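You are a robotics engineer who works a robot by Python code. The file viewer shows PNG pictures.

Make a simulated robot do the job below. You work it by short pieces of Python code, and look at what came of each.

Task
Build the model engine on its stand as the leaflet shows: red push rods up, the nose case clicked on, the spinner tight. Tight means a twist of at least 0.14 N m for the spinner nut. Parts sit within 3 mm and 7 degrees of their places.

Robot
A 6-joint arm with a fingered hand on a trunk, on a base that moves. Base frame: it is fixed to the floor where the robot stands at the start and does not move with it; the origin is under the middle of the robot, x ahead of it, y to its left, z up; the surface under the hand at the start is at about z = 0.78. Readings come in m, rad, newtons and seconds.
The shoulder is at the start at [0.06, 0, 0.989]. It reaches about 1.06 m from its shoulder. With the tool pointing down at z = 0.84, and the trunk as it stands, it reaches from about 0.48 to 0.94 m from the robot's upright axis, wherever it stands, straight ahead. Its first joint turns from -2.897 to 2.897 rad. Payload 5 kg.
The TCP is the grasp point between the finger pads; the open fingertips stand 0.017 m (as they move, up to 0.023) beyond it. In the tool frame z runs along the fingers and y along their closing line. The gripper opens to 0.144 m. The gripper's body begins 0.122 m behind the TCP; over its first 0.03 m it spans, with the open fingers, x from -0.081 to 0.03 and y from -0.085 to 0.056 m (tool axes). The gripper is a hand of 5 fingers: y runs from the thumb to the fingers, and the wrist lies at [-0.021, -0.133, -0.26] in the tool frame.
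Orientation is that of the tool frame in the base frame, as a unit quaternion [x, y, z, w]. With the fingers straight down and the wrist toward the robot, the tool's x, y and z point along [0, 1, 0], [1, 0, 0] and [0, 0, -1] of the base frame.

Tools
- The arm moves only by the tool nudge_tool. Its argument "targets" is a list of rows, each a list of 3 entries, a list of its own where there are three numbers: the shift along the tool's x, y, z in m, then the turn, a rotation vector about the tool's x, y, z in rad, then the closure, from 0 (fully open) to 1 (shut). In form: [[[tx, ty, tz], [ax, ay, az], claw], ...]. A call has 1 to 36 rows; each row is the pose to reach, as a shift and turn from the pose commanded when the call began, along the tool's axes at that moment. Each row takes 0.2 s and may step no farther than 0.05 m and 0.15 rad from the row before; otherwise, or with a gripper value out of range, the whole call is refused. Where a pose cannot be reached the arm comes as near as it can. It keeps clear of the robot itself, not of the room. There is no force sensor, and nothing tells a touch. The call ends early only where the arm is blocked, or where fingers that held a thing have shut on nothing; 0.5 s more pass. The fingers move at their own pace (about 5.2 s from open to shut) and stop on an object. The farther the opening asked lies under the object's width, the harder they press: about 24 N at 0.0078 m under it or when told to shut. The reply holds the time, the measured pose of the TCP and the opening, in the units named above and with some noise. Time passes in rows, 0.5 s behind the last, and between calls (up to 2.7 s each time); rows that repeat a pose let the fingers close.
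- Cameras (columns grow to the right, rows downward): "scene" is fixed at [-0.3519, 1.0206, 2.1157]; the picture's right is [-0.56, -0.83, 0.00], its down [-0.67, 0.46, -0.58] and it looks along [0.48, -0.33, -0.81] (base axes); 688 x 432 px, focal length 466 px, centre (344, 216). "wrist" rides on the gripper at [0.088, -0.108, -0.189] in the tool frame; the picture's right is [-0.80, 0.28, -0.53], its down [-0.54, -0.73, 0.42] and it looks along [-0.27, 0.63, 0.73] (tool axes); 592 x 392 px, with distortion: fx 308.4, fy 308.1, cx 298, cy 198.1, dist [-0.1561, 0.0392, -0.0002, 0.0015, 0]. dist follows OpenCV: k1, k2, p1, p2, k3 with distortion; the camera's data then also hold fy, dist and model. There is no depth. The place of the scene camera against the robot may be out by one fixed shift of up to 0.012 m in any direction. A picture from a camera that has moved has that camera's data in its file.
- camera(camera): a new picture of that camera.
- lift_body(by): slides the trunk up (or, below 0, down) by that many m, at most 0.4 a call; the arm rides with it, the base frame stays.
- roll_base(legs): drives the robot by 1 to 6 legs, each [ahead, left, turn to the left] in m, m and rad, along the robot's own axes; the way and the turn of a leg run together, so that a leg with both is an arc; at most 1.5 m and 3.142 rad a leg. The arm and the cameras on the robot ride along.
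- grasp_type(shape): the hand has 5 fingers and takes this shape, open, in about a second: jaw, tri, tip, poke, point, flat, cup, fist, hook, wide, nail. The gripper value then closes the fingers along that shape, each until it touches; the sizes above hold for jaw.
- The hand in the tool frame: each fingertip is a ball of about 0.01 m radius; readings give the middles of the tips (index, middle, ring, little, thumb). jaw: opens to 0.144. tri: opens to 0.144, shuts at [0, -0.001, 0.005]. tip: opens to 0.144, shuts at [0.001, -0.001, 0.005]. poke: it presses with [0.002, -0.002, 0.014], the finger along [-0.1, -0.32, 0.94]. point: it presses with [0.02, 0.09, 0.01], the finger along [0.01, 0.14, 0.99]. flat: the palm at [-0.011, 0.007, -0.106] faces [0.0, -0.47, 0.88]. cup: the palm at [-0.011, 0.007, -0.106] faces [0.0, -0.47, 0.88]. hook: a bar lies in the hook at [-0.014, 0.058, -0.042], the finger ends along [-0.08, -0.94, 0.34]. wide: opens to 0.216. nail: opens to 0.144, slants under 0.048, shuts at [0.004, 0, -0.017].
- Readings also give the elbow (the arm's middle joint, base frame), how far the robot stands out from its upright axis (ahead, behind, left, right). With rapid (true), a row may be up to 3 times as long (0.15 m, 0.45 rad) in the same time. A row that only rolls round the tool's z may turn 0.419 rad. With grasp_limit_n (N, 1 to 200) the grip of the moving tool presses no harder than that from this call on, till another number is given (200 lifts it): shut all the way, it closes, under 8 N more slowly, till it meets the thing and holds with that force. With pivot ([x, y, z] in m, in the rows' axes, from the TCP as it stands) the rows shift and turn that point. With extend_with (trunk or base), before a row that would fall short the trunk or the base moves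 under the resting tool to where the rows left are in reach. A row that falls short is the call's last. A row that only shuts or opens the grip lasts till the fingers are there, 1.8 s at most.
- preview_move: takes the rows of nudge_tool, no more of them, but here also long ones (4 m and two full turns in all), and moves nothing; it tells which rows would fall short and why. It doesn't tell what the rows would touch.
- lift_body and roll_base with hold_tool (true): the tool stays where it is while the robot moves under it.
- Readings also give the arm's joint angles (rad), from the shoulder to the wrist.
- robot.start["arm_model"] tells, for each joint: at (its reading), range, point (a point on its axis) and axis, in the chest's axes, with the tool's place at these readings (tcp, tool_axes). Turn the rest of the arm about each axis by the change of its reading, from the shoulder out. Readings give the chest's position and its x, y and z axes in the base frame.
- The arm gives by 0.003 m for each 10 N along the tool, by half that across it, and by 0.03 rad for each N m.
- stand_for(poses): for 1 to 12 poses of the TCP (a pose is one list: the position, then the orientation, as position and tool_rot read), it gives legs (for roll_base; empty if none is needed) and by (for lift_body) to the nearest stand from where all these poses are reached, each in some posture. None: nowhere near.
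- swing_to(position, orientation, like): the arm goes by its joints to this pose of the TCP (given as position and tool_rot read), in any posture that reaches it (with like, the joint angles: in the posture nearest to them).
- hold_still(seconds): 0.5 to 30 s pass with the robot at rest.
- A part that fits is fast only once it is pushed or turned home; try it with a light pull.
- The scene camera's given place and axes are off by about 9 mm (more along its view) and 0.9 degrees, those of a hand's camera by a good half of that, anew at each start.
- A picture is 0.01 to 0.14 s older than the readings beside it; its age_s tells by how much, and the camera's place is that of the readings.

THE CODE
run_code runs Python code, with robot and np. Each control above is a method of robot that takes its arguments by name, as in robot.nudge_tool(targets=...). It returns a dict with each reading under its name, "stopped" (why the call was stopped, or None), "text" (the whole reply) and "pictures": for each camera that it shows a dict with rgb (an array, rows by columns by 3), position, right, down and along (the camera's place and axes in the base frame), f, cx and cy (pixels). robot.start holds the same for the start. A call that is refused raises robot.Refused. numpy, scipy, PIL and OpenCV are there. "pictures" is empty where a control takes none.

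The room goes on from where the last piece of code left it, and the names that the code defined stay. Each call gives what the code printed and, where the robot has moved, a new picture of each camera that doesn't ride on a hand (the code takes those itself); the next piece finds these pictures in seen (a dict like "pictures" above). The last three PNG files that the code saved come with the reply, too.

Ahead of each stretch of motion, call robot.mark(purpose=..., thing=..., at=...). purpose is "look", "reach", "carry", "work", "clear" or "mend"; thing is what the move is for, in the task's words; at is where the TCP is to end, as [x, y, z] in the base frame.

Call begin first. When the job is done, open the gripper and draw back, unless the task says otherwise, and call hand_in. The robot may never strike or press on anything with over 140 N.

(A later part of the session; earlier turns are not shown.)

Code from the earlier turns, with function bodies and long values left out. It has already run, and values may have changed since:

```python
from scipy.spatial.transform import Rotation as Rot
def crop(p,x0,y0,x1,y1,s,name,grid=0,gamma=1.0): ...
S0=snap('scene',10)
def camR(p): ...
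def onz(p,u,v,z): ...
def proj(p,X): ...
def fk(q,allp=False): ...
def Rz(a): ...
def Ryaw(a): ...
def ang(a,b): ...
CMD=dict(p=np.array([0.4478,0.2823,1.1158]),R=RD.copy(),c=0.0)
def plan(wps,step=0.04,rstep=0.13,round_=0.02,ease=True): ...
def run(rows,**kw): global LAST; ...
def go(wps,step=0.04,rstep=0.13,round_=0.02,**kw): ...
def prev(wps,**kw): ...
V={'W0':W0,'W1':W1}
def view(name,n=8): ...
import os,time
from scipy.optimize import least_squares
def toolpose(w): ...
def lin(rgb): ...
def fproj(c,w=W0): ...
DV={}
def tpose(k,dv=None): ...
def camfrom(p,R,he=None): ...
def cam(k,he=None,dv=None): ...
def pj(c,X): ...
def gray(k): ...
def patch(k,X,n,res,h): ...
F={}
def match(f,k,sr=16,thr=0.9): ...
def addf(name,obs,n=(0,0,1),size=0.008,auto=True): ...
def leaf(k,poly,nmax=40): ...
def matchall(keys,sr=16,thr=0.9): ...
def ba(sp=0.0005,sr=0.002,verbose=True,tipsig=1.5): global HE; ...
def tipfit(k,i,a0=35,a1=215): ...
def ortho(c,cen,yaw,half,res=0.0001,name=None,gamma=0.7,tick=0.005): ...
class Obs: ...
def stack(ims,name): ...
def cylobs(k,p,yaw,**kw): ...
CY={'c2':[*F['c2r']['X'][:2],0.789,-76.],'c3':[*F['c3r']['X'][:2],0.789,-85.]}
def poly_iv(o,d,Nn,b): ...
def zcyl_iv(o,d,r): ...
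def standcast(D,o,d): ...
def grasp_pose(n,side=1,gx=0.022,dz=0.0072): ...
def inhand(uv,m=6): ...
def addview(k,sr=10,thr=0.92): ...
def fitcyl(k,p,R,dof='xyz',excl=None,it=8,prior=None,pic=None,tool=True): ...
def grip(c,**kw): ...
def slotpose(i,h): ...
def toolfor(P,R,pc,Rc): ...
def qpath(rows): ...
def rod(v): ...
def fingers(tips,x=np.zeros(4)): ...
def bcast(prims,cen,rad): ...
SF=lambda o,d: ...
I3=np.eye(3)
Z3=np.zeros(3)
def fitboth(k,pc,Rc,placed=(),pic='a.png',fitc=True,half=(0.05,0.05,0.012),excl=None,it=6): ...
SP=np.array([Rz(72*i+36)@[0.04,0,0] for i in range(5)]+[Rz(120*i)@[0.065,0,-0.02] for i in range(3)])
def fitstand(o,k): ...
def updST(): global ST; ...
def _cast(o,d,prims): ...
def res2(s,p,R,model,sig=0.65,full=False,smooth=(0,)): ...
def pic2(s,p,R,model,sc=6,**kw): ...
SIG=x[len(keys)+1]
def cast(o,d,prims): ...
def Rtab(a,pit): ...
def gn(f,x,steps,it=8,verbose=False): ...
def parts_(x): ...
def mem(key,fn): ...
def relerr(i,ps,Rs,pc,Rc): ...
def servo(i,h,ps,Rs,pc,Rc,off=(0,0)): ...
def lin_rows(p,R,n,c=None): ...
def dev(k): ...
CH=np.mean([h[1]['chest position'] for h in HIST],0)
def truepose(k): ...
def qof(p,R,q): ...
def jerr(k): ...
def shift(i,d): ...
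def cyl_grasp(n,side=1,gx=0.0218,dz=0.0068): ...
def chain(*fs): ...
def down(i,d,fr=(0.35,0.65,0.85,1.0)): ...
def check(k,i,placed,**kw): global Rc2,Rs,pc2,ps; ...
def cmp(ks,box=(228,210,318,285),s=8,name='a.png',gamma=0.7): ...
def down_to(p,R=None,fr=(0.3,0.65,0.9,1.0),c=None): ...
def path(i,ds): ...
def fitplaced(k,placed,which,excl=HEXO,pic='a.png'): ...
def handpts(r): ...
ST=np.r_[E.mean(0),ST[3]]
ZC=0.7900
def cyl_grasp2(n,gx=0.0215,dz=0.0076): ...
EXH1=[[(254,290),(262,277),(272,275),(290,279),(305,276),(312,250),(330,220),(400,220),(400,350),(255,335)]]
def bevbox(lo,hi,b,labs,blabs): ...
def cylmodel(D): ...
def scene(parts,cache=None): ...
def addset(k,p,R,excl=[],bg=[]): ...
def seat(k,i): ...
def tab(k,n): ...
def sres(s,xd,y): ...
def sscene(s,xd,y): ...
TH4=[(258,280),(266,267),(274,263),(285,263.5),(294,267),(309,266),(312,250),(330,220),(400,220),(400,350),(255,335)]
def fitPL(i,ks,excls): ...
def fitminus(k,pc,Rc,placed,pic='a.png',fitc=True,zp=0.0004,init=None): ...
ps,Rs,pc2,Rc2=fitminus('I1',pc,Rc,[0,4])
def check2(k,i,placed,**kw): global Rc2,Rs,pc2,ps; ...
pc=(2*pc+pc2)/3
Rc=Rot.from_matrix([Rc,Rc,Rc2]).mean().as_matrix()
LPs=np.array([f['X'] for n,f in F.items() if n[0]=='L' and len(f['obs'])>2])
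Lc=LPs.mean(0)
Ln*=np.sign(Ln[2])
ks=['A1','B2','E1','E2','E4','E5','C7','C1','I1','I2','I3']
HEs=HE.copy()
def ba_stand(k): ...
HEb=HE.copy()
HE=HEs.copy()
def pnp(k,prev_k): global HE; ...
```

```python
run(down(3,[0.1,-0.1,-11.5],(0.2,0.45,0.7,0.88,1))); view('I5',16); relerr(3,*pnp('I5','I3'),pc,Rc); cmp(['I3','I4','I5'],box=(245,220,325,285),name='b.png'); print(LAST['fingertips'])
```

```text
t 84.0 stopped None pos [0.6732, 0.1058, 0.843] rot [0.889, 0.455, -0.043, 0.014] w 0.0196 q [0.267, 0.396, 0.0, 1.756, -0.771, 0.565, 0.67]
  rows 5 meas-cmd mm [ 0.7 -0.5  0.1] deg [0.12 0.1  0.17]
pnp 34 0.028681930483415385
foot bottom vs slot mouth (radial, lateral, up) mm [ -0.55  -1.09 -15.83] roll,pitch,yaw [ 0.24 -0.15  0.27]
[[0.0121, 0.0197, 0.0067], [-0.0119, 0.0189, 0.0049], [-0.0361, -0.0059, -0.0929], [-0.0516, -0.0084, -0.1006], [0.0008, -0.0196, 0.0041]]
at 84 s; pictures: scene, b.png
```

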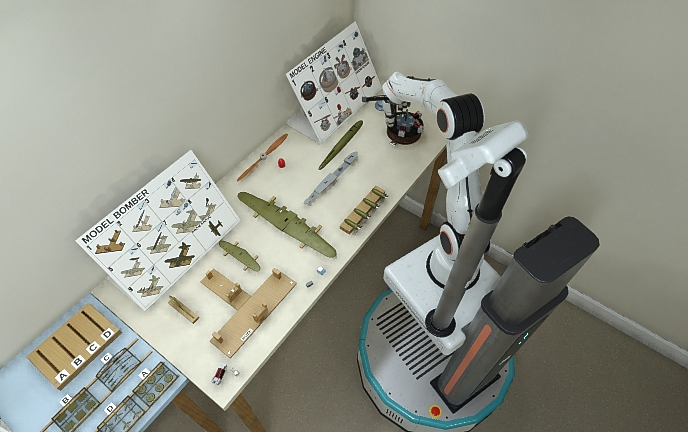

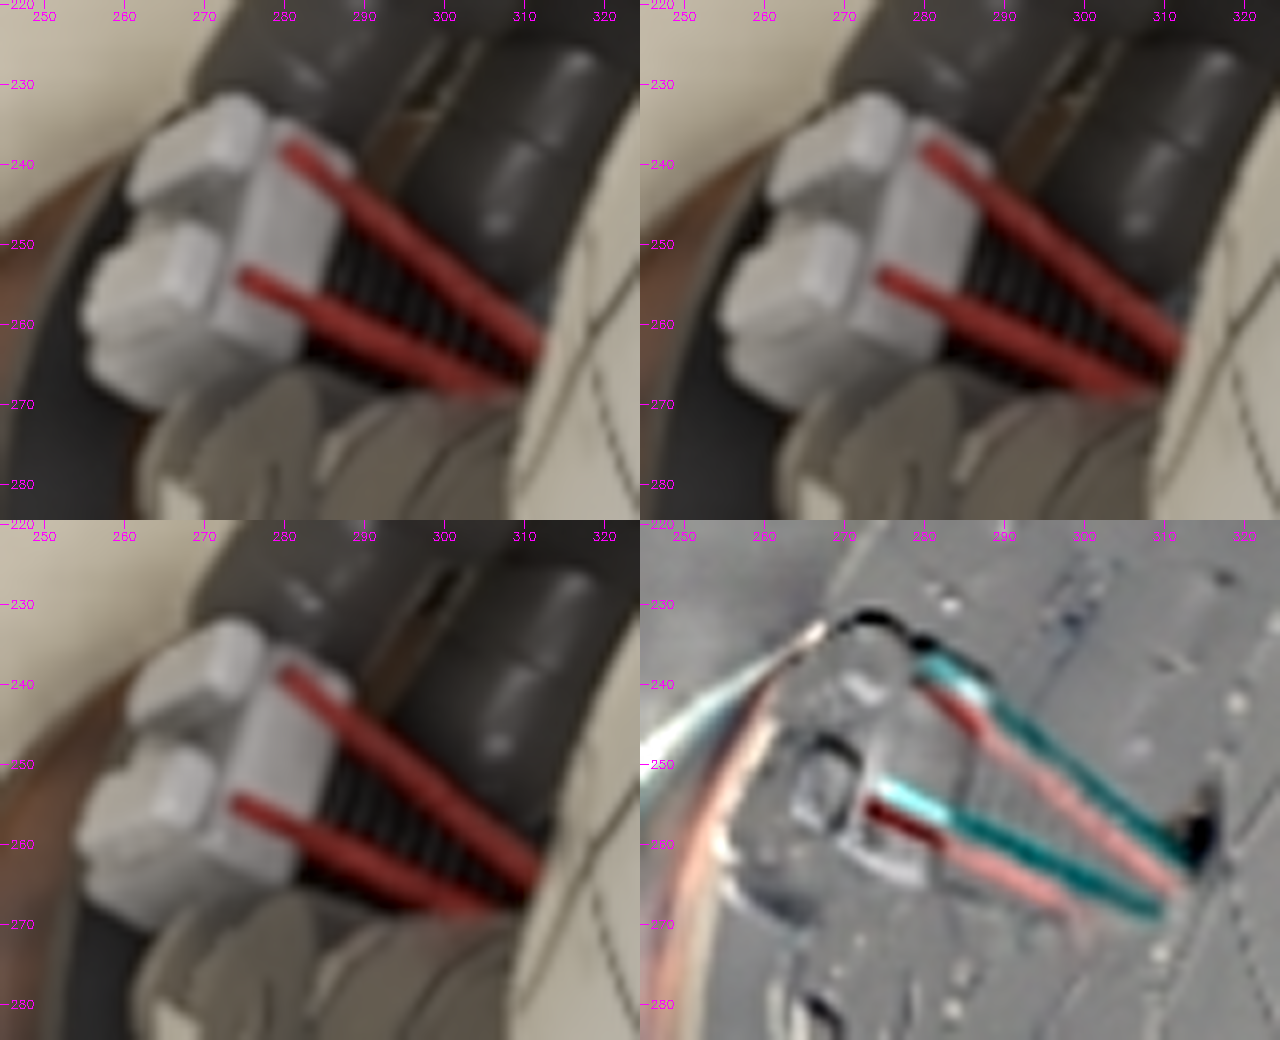

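```python
robot.mark(purpose='clear',thing='fourth cylinder',at=shift(3,[-8,12,90]).tolist())
run(chain(lambda:[(CMD['p'],CMD['R'],0.72)],lambda:plan([(shift(3,[1,0,40]),None,0.70),(shift(3,[-8,12,90]),None,0.70)],step=0.028))); view('I6',16)
crop(V['I6'],0,0,592,392,2,'b.png',50,0.8)
# scene camera correction from known points
def cc(n,d=0.013): return np.array(CY[n][:3])+Rz(CY[n][3])@[d,0,0.005]
KP=[(cc('c1')+[0.002,0.001,0],(288,180.3)),(cc('c2'),(377.7,160.3)),(cc('c3'),(396,177.7)),(cc('c4'),(340.7,208.8)),(ST[:3],(405,119.5)),(F['nosehole']['X'],(382,99.7)),(F['hub']['X'],(262.2,154.5))]
def scam(x): s=dict(S0); M=rod(x[3:])@camR(S0); s.update(position=S0['position']+x[:3],right=M[:,0],down=M[:,1],along=M[:,2]); return s
s=least_squares(lambda x:np.r_[(proj(scam(x),[k[0] for k in KP])-[k[1] for k in KP]).ravel()/0.4,x[:3]/0.008,x[3:]/0.6],np.zeros(6),x_scale=[0.01]*3+[1]*3); print(s.x,np.round(s.fun,1)); SC=scam(s.x)
a=onz(SC,215,380.5,0.797);b=onz(SC,223,364.5,0.797); print(a,b,ang(b,a))
CY['c5']=[*(b+(a-b)*0.2)[:2],ZC,ang(b,a)[0]]; print(CY['c5'],'turret',onz(SC,235,372,0.79),'jig',onz(SC,229,357,0.785),'leaflet',onz(SC,240,221,0.78),onz(SC,145,310,0.78))
p,R,pn,Rn=cyl_grasp2('c5',dz=0.0088)
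wps=[([0.54,0.48,0.96],Ryaw(0),0.7),([0.33,0.86,0.96],Ryaw(25),0.7),(p+[0,-0.01,0.15],R,0.7),(p+[0,0,0.06],R,0.7)]
rows=plan(wps,step=0.046); q=qpath(rows); print(np.round(q[[0,-1]],2),q[:,-1].max(),np.abs(np.diff(q,axis=0)).max(0),len(rows)); prev(wps,step=0.046)
```

```text
t 86.6 stopped None pos [0.6587, 0.1047, 0.9331] rot [0.889, 0.455, -0.043, 0.016] w 0.0445 q [0.276, 0.262, 0.0, 1.71, -0.663, 0.742, 0.435]
  rows 7 meas-cmd mm [ 0.6 -1.7  0.2] deg [-0.08 -0.    0.18]
[-0.0012 -0.0035  0.0051  0.1524  0.6059  0.5174] [-0.7 -1.5  0.2 -0.3  0.5  0.4  0.9 -0.6 -0.2  0.3  0.1  0.4 -0.8  1.4 -0.2 -0.4  0.6  0.3  1.   0.9]
[0.1517 1.104  0.797 ] [0.1799 1.0663 0.797 ] (np.float64(126.83152203361746), np.float64(0.04704890529571838))
[np.float64(0.17429814375567818), np.float64(1.0738684764535325), 0.79, np.float64(126.83152203361746)] turret [0.1447 1.0476 0.79  ] jig [0.1949 1.0431 0.785 ] leaflet [0.61   0.8017 0.78  ] [0.4726 1.1936 0.78  ]
[[ 0.25  0.23  0.    1.75 -0.67  0.73  0.45  0.  ]
 [-1.57  0.84  0.    1.02 -1.01  1.24  0.87  0.  ]] 9.520436866961948e-06 [0.1031 0.1173 0.     0.1719 0.0539 0.0828 0.0766 0.    ] 29
every row is in reach
fingertips at the last pose, as now bent (base frame): [[0.179, 1.118, 0.852], [0.193, 1.098, 0.854], [0.168, 1.061, 0.941], [0.175, 1.049, 0.951], [0.132, 1.071, 0.855]]
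at 87 s; pictures: scene, b.png
```

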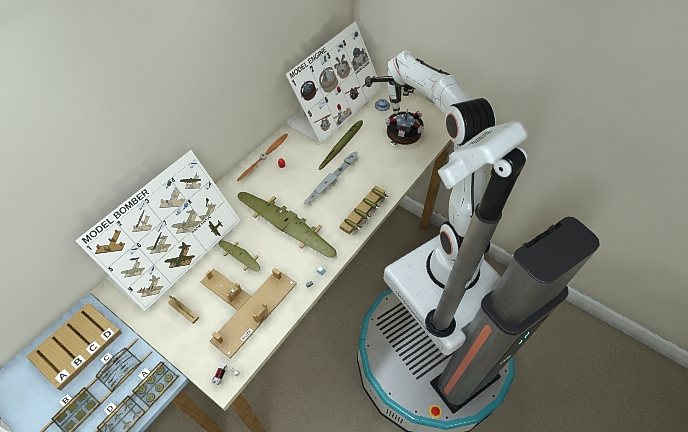

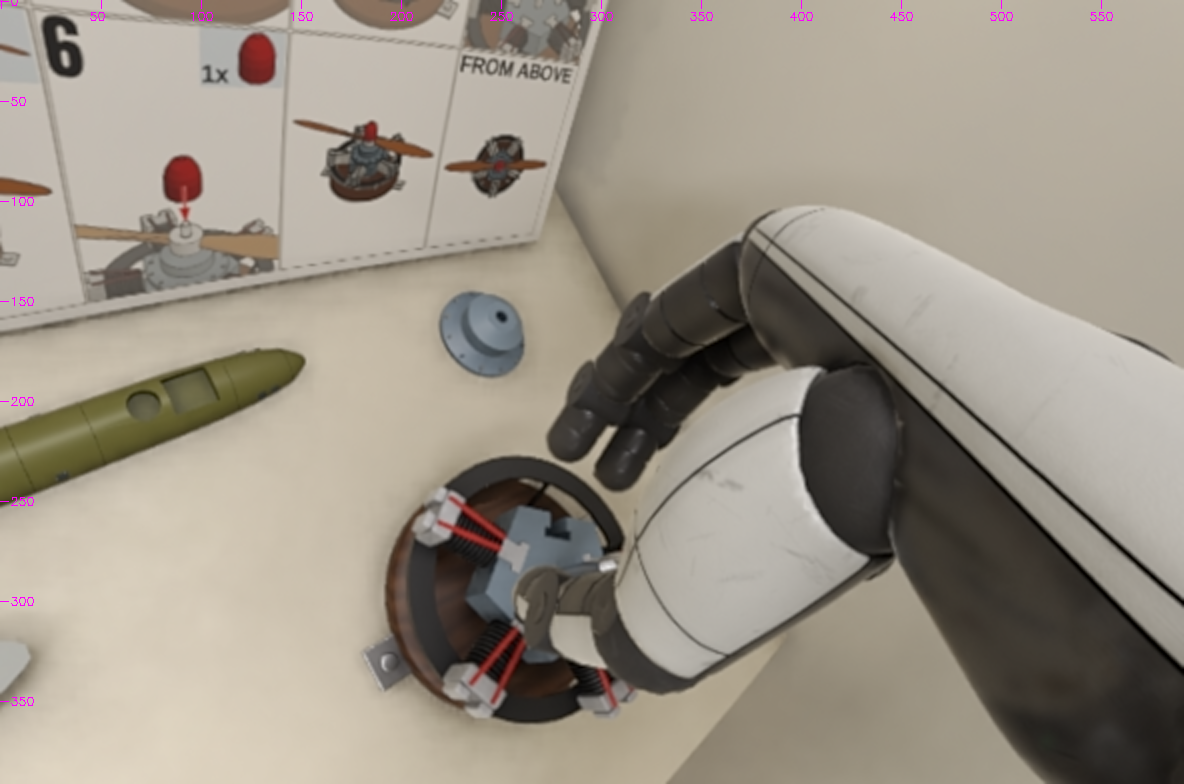

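```python
robot.mark(purpose='reach',thing='fifth cylinder',at=p.tolist())
wps=[([0.54,0.48,0.96],Ryaw(0),0.7),([0.33,0.86,0.96],Ryaw(25),0.72),(p+[0,-0.01,0.15],R,0.75),(p+[0,0,0.055],R,0.75)]
go(wps,step=0.046); view('J1',16); print(LAST['fingertips']); dev('J1')
crop(V['J1'],0,0,592,392,2,'b.png',50);
```

```text
t 93.4 stopped None pos [0.1593, 1.0904, 0.8541] rot [0.466, 0.884, -0.019, 0.037] w 0.0372 q [-1.571, 0.819, 0.0, 1.058, -1.007, 1.215, 0.895]
  rows 29 meas-cmd mm [-1.7 -1.3  0.3] deg [ 0.22  0.09 -0.02]
[[0.0127, 0.0277, 0.0055], [-0.0117, 0.0283, 0.0049], [-0.0342, -0.0104, -0.078], [-0.0512, -0.0123, -0.0871], [-0.0004, -0.0292, 0.0043]]
J1 cam-cmd mm [-2.19 -2.1   0.23] deg [ 0.12  0.07 -0.13]
at 93 s; pictures: scene, b.png
```

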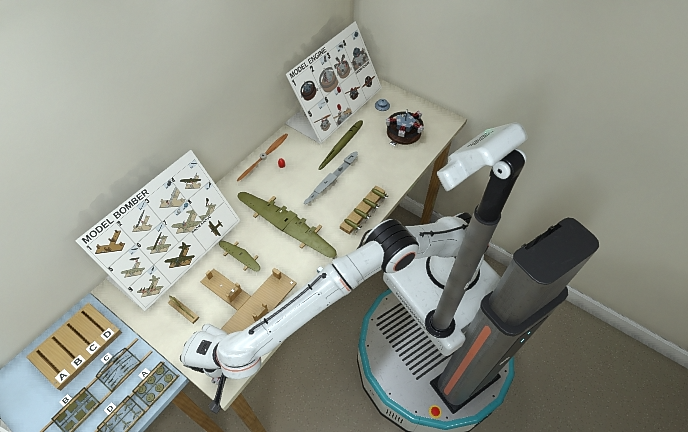

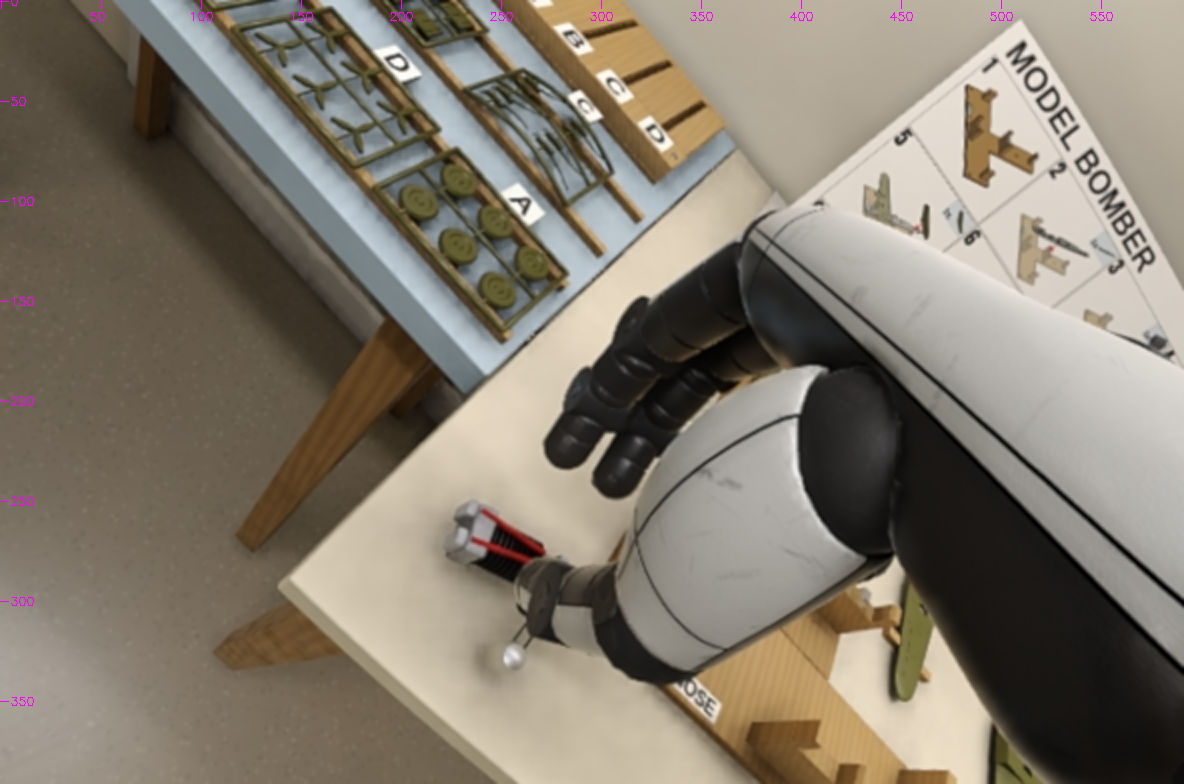

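```python
w=V['J1']; p_,R_=toolpose(w); w['tp']=((p_+np.array(w['r']['position']))/2,R_); tp,tR=w['tp']; c=cam('J1')
a=(onz(c,240.5,255,0.803)+onz(c,236,270,0.803))/2; b=onz(c,270,277,0.803); an=ang(b,a)[0]; print(a,b,an)
CY['c5']=[*(a-Rz(an)@[0.0366,0,0])[:2],0.7905,an]
pc0=tR.T@(np.array(CY['c5'][:3])-tp); Rc0=tR.T@Rtab(an,0.6)
pc,Rc=fitcyl('J1',pc0,Rc0,excl=EXH1,pic='a.png',prior=[0.003,0.003,0.0005,1,1,3]); P=tp+tR@pc; an=ang(Z3,(tR@Rc)[:,0])[0]; print(P,an); CY['c5']=[P[0],P[1],ZC,an]
ortho(c,np.r_[(P+Rz(an)@[0.0215,0,0])[:2],0.787],an,0.06,0.00015,'b.png',tick=0.01);
```

```text
[0.1478 1.1029 0.803 ] [0.1695 1.078  0.803 ] 131.19877591726205
cyl in tool mm [-13.4829   0.8692  64.7973] axis [ 0.993  -0.0724 -0.0929] up [-0.0934 -0.0037 -0.9956] e 0.0113 sd [0.1  0.12 0.24] [0.17 0.22 0.12]
[0.1704 1.0749 0.7906] 128.45907327306017
at 93 s; pictures: a.png, b.png
```

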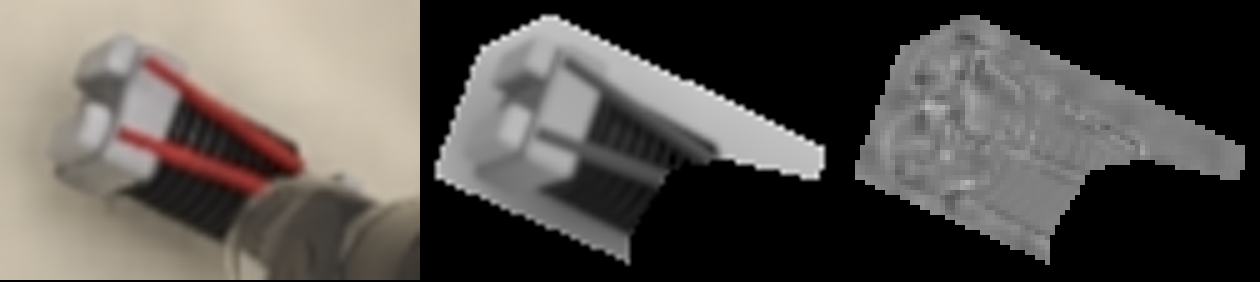

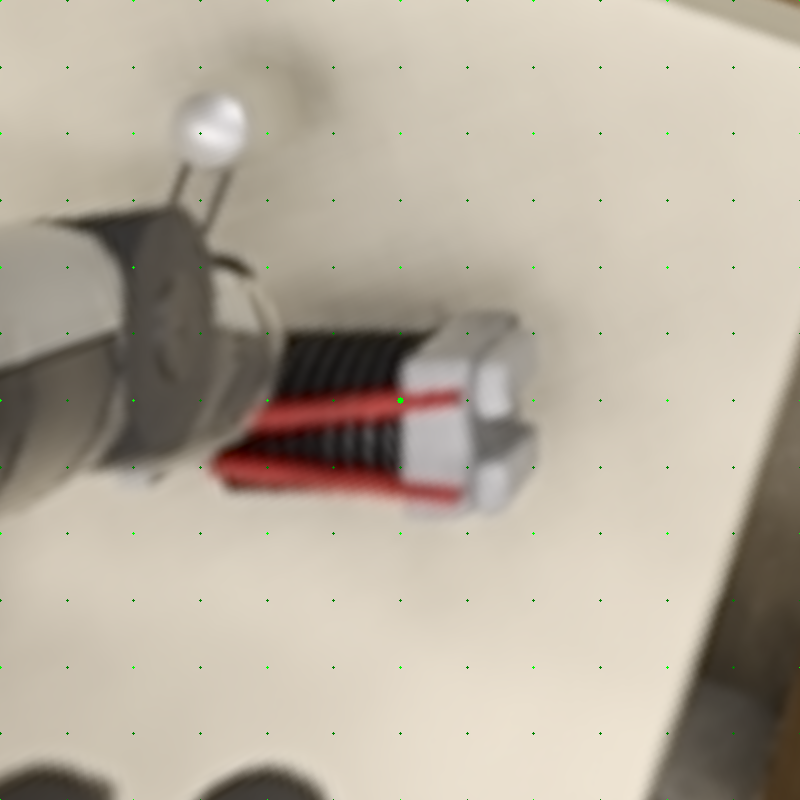

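```python
p,R,pn,Rn=cyl_grasp2('c5',dz=0.0090); p=p+(CMD['p']-tp)*[0.7,0.9,0]-[0,0,0.0003]; print(p)
run(down_to(p,R,fr=(0.2,0.5,0.75,0.92,1))+[(p,R,1.0)]); view('J2',16); print(LAST['fingertips']); print(fk(np.array(LAST['joint angles']))[0]+CH)
pc,Rc=fitcyl('J2',pn,Rn,excl=[TH4],pic='a.png',prior=[0.003,0.003,0.0007,2,2,3])
cmp(['J1','H4','J2'],box=(235,200,325,320),s=6,name='b.png')
```

```text
[0.1579 1.0939 0.7987]
t 96.4 stopped None pos [0.1572, 1.0912, 0.7975] rot [0.455, 0.89, -0.02, 0.039] w 0.0172 q [-1.573, 0.871, 0.0, 1.103, -1.011, 1.108, 0.983]
  rows 6 meas-cmd mm [-0.7 -2.7 -1.2] deg [-0.02 -0.01 -0.21]
[[0.0133, 0.0173, 0.0065], [-0.0126, 0.017, 0.0044], [-0.0345, -0.0096, -0.0861], [-0.0508, -0.0096, -0.094], [-0.0002, -0.0207, 0.004]]
[0.1576 1.089  0.8015]
cyl in tool mm [-21.7572  -0.7979  10.6611] axis [ 0.9939 -0.0239 -0.1073] up [-0.1081 -0.0357 -0.9935] e 0.0125 sd [0.19 0.31 0.37] [0.36 0.38 0.24]
at 96 s; pictures: scene, a.png, b.png
```

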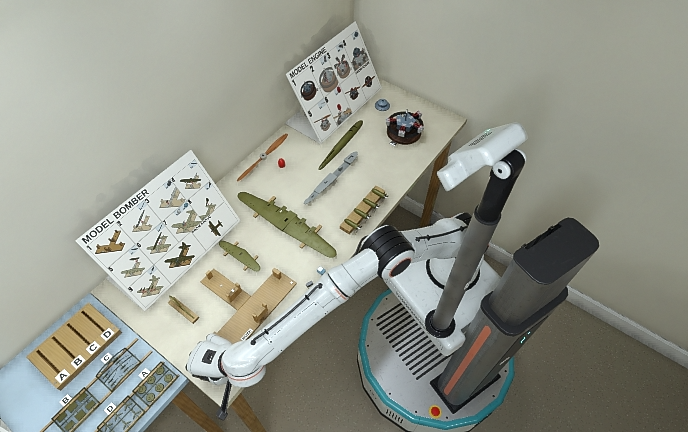

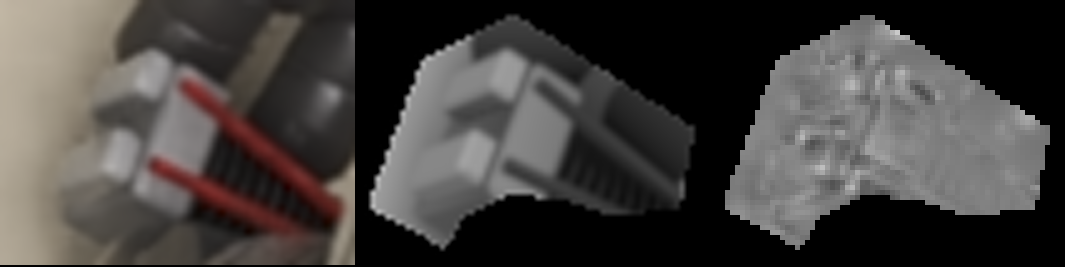

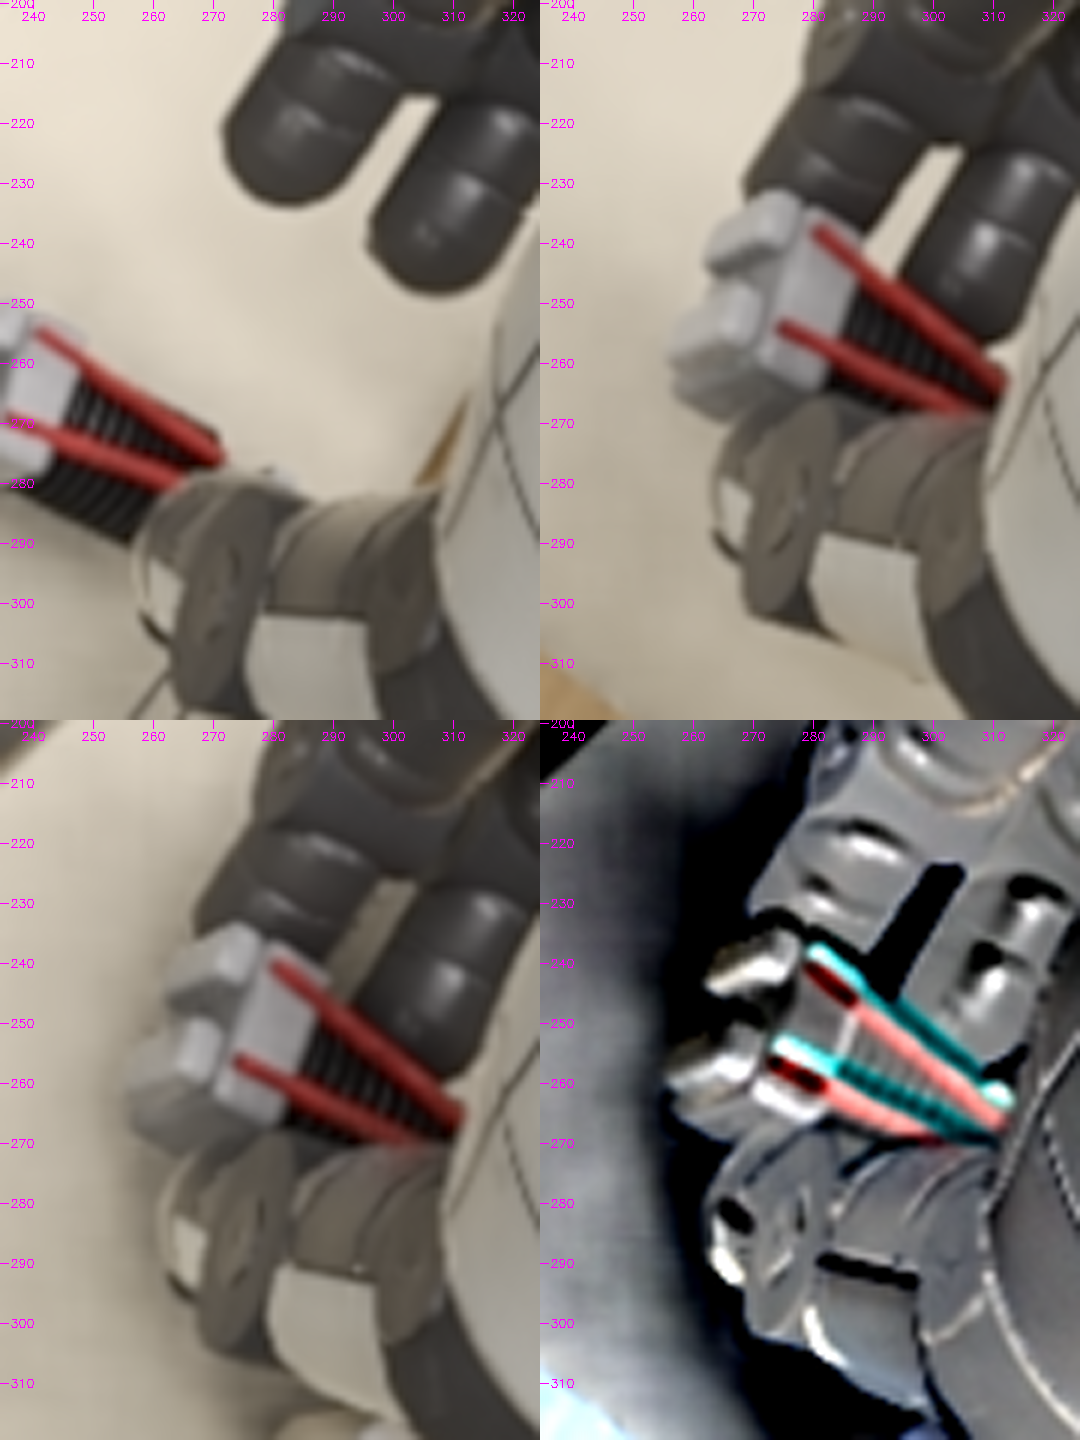

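```python
pt,Rt=toolfor(*slotpose(2,0.0),pc,Rc)
robot.mark(purpose='carry',thing='fifth cylinder',at=pt.tolist())
go([(CMD['p']+[0,0,0.05],None,1)],step=0.022); view('J3',16); print(LAST['fingertips'])
TH4=[(258,282),(266,269),(274,265),(285,265.5),(294,269),(309,268),(312,250),(330,220),(400,220),(400,350),(255,335)]
pc,Rc=fitcyl('J3',pc,Rc,excl=[TH4],pic='a.png',prior=[0.003,0.003,0.0005,3,3,3])
crop(V['J3'],0,0,592,392,2,'b.png',50);
p,R=toolfor(*slotpose(2,0.024),pc,Rc); p=p-[0.0003,-0.0012,0.0003]; print(p)
wps=[(CMD['p']+[0.005,-0.01,0.07],None,1),([0.33,0.84,0.955],Ryaw(5),1),([0.53,0.46,0.955],Ryaw(-50),1),([p[0]-0.003,p[1]+0.02,0.935],R,1),(p+[0,0,0.025],R,1),(p,R,1)]
rows=plan(wps,step=0.043); q=qpath(rows); print(len(rows),np.round(q[[0,-1]],2),q[:,-1].max(),np.abs(np.diff(q,axis=0)).max(0))
print('leaflet clearance',min(((pp+RR@[0.15,-0.13,-0.147])-Lc)@Ln for pp,RR,_ in rows if pp[1]<0.5))
```

```text
t 97.8 stopped None pos [0.1531, 1.0919, 0.8493] rot [0.455, 0.89, -0.02, 0.039] w 0.0171 q [-1.576, 0.819, 0.0, 1.068, -1.0, 1.192, 0.89]
  rows 5 meas-cmd mm [-4.8 -2.   0.6] deg [-0.02 -0.01 -0.21]
[[0.0133, 0.0173, 0.0065], [-0.0126, 0.017, 0.0044], [-0.0349, -0.0065, -0.0921], [-0.0523, -0.0079, -0.1006], [-0.0002, -0.0207, 0.004]]
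cyl in tool mm [-22.1666  -1.4419   9.9155] axis [ 0.9964 -0.0142 -0.0835] up [-0.0837 -0.0151 -0.9964] e 0.0132 sd [0.09 0.19 0.26] [0.21 0.19 0.18]
[0.6958 0.0414 0.8673]
33 [[-1.57  0.82  0.    1.04 -0.99  1.21  0.86  0.  ]
 [ 0.23  0.87  0.    0.95 -1.18  1.79  1.16  0.  ]] 8.115621016835642e-06 [0.0873 0.1343 0.     0.2102 0.0539 0.129  0.0878 0.    ]
leaflet clearance 0.08294486419451548
at 98 s; pictures: scene, a.png, b.png
```

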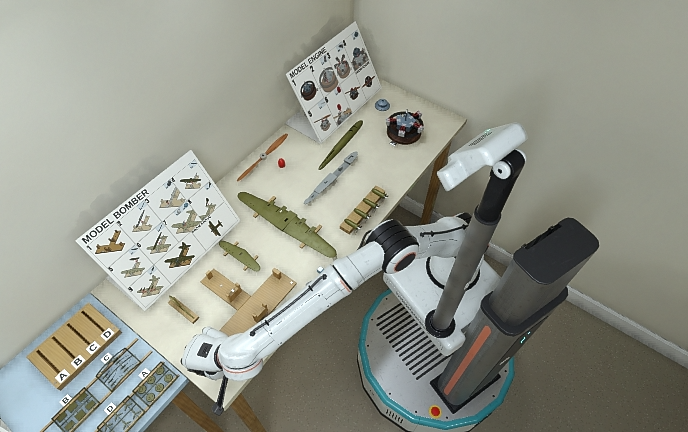

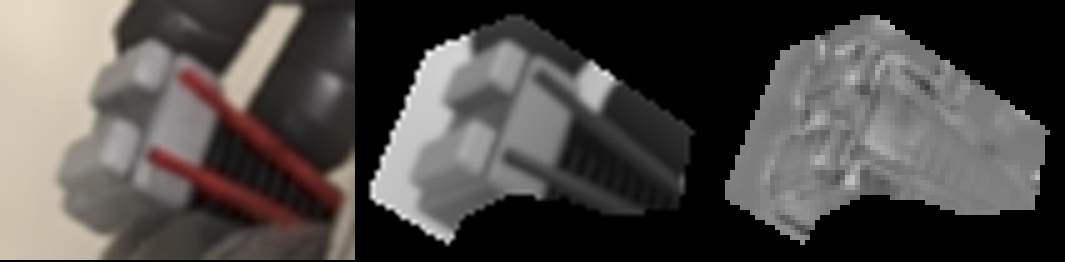

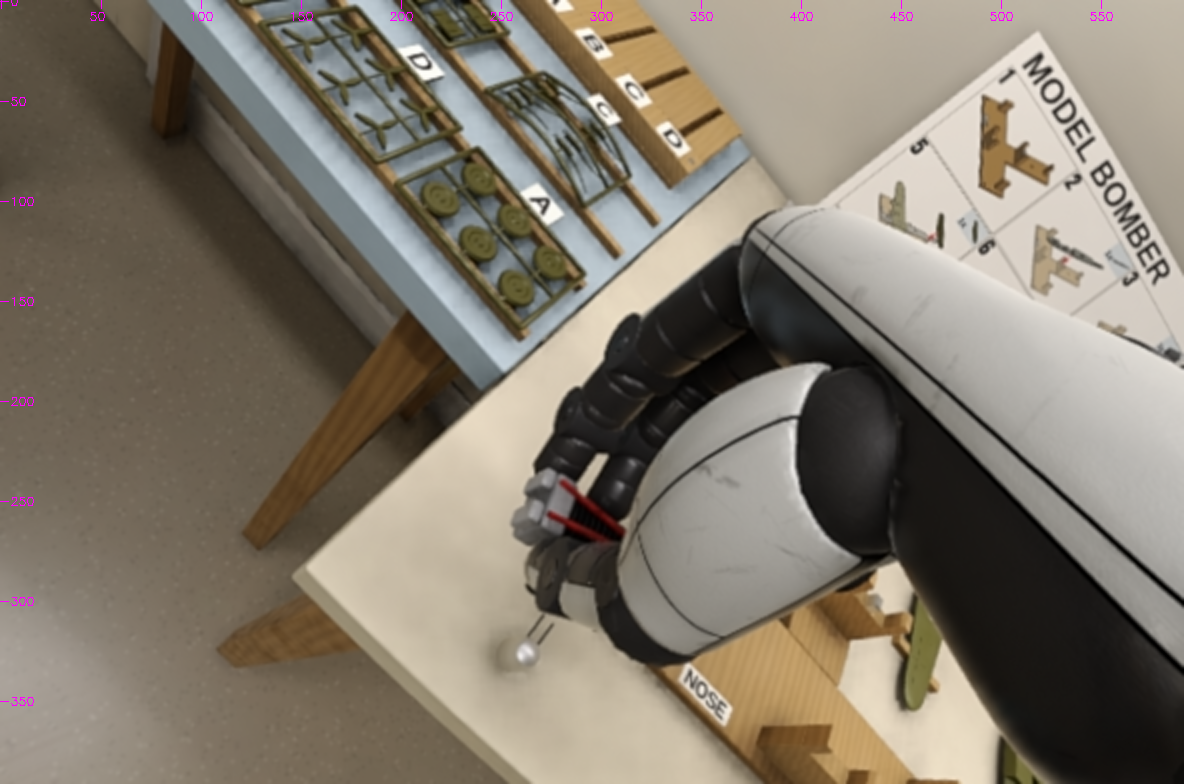

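```python
run(rows); view('K1',16); print(LAST['fingertips'])
crop(V['K1'],0,0,592,392,2,'b.png',50,0.8); cmp(['I1','J3','K1'],box=(245,220,325,285),name='a.png')
```

```text
t 105.6 stopped None pos [0.6976, 0.0392, 0.8683] rot [0.989, -0.145, -0.04, -0.013] w 0.0172 q [0.23, 0.859, 0.0, 0.948, -1.185, 1.789, 1.152]
  rows 33 meas-cmd mm [ 1.8 -2.2  1. ] deg [-0.07 -0.04  0.18]
[[0.0118, 0.0171, 0.0053], [-0.0126, 0.017, 0.0044], [-0.0349, -0.0065, -0.0921], [-0.0523, -0.0079, -0.1006], [-0.0002, -0.0207, 0.004]]
at 106 s; pictures: scene, b.png, a.png
```

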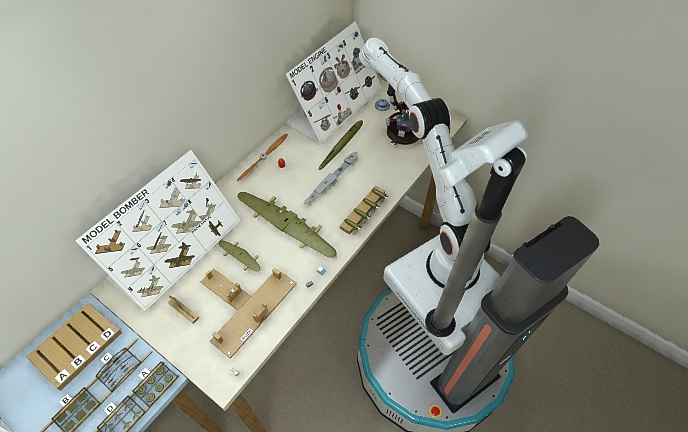

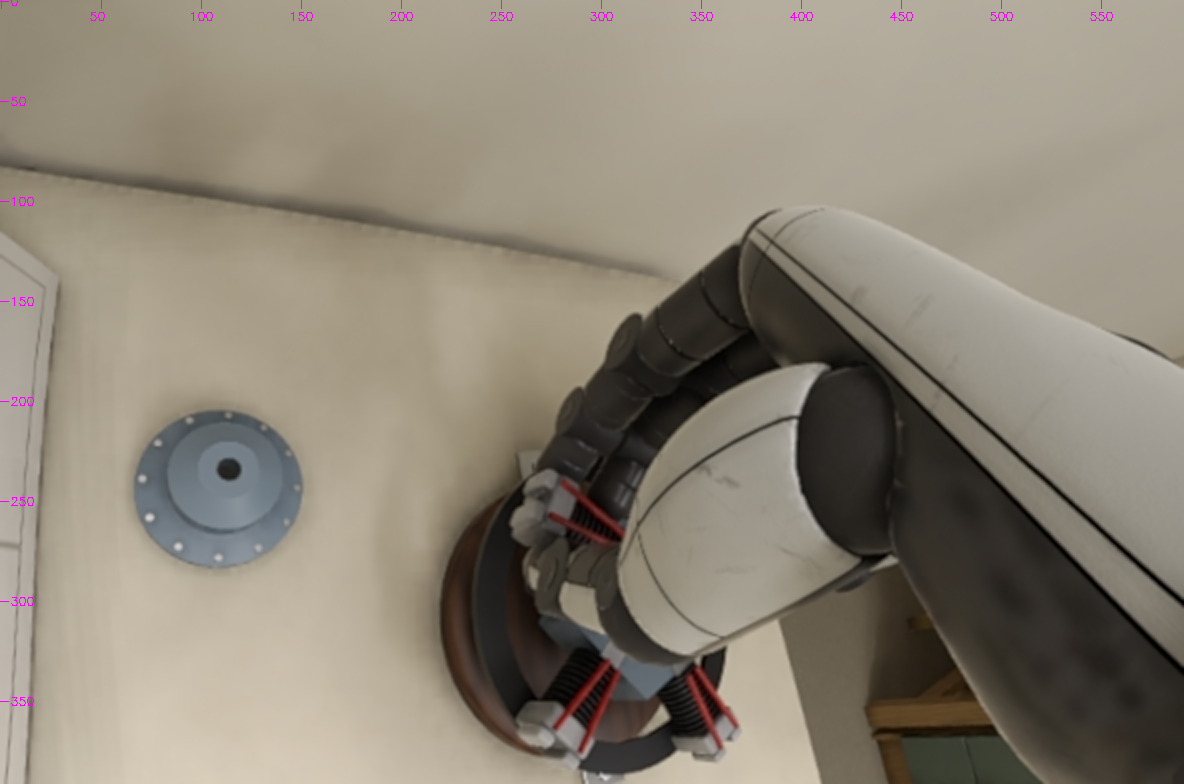

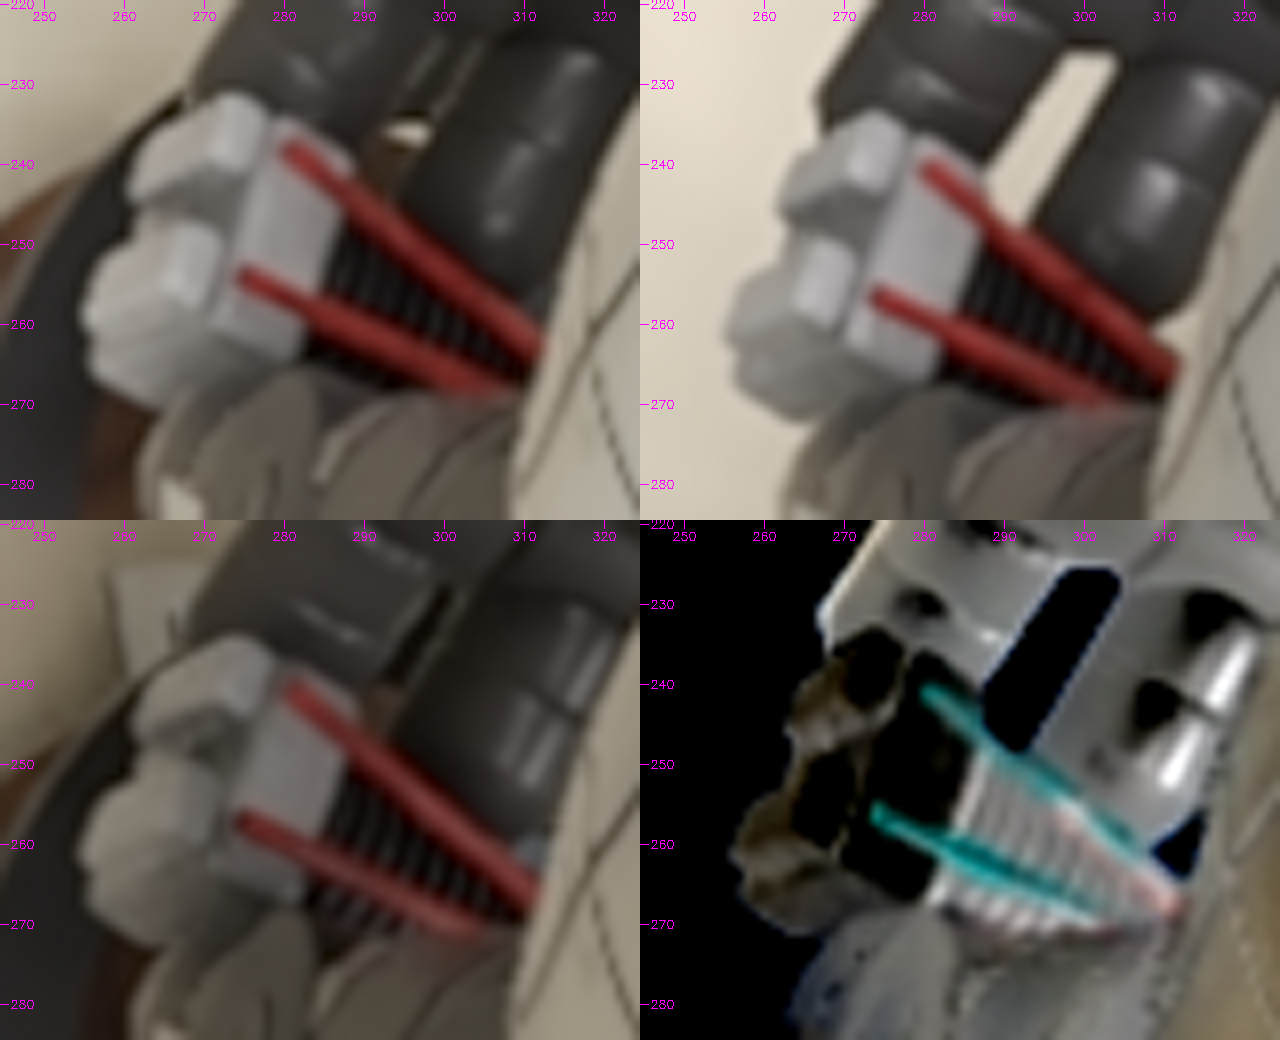

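```python
def revcast(prof,o,d,nb=8):
    """surface of revolution about z; prof: list of (r,z); labels by segment and sector"""
    lab=np.zeros(len(d),np.int16); best=np.full(len(d),1e9,np.float32); P=np.array(prof,float)
    cen=np.array([0,0,(P[:,1].max()+P[:,1].min())/2]); rad=np.hypot(P[:,0],P[:,1]-cen[2]).max()+0.5
    s=np.nonzero((np.cross(d,np.float32(cen)-o)**2).sum(1)<rad*rad)[0]; D=d[s].astype(float); t0=D@(cen-o); O=o+D*t0[:,None]; bt=np.full(len(s),1e9); bl=np.zeros(len(s),int)
    for i in range(len(P)-1):
        (r0,z0),(r1,z1)=P[i],P[i+1]
        if abs(z1-z0)<1e-6:
            t=(z0-O[:,2])/D[:,2]; r=np.hypot(O[:,0]+t*D[:,0],O[:,1]+t*D[:,1]); m=(r>=min(r0,r1))&(r<=max(r0,r1))&(t<bt); bt[m]=t[m]; bl[m]=i
        else:
            k=(r1-r0)/(z1-z0); ro=r0+k*(O[:,2]-z0); rd=k*D[:,2]; A=D[:,0]**2+D[:,1]**2-rd*rd; B=O[:,0]*D[:,0]+O[:,1]*D[:,1]-ro*rd; C=O[:,0]**2+O[:,1]**2-ro*ro; Q=B*B-A*C; sq=np.sqrt(np.maximum(Q,0))
            for sg in(-1,1):
                t=(-B+sg*sq)/A; z=O[:,2]+t*D[:,2]; m=(Q>0)&(z>=min(z0,z1))&(z<=max(z0,z1))&(t<bt); bt[m]=t[m]; bl[m]=i
    m=bt<1e8; X=O[m]+D[m]*bt[m,None]; sec=((np.arctan2(X[:,1],X[:,0])-np.arctan2(o[1],o[0]))%(2*np.pi)/(2*np.pi)*nb).astype(int)%nb
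    lab[s[m]]=1+bl[m]*nb+sec if nb>1 else 1+bl[m]; best[s[m]]=bt[m]+t0[m]; return lab,best
ND=dict(rf=28.5,h0=2,h1=6.5,rc=18.5,h2=18,rt=9.5,h3=25,rh=4.2,rc2=18.5)
def nprof(D): return [(D['rf'],0),(D['rf'],D['h0']),(D['rc'],D['h1']),(D['rc2'],D['h2']),(D['rt'],D['h3']),(D['rh'],D['h3']),(D['rh'],0),(0,0)]
def NFn(D): pr=nprof(D); return lambda o,d:revcast(pr,o,d,1)
NSM=(0,1,2,3,4)
for k in('I1','I3','I4','I5'): V[k]['standL']=V[k].get('stand'); V[k]['stand']=pnp(k,'I3')
V['I6']['stand']=pnp('I6','I3')
nk_=list(ND); tc=camfrom(Z3,I3); NP=Rz(ST[3]).T@(np.r_[F['nosehole']['X'][:2],0.7796]-ST[:3])
NO=[(k,Obs(k,V[k]['stand'][0]+V[k]['stand'][1]@(NP+[0,0,0.008]),(0.03,0.03,0.012),V[k]['stand'][1],ss=4,bgs=16,camf=lambda:tc,excl=[[(284,180),(304,166),(308,152),(325,150),(325,200)]])) for k in('C1','C7','E1','E5','I1','I6')]
def f(x):
    fn=NFn(dict(zip(nk_,x[3:]))); return np.concatenate([o.res(V[k]['stand'][0]+V[k]['stand'][1]@x[:3],V[k]['stand'][1],lambda a,b:fn(a,b)[0],SIG,smooth=NSM) for k,o in NO])
t0=time.time(); x=np.r_[NP,[ND[k] for k in nk_]]
x[:3],e,sd=gn(lambda y:f(np.r_[y,x[3:]]),x[:3],[0.0007]*3,4)
x,e,sd=gn(f,x,[0.0005]*3+[0.5]*len(nk_),6); NP=x[:3]; ND=dict(zip(nk_,x[3:])); print(e,NP,ST[:3]+Rz(ST[3])@NP,{k:(round(float(v),2),round(float(s),2)) for k,v,s in zip(nk_,x[3:],sd[3:])},time.time()-t0); NF=NFn(ND)
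stack([o.pic(V[k]['stand'][0]+V[k]['stand'][1]@NP,V[k]['stand'][1],lambda a,b:NF(a,b)[0],3,sig=SIG,smooth=NSM) for k,o in NO],'a.png')
```

```text
pnp 36 0.022596374824487953
pnp 36 0.014704467298045643
pnp 36 0.01807526179503327
pnp 34 0.02944492477853089
pnp 36 0.028213247962462162
0.010445855155037143 [-0.1554  0.0772 -0.064 ] [0.8132 0.0384 0.7796] {'rf': (32.25, 0.02), 'h0': (4.06, 0.06), 'h1': (9.69, 0.16), 'rc': (21.43, 0.11), 'h2': (20.99, 0.05), 'rt': (4.57, 0.04), 'h3': (27.93, 0.08), 'rh': (1.97, 0.68), 'rc2': (20.88, 0.02)} 21.50855541229248
at 106 s; pictures: a.png
```

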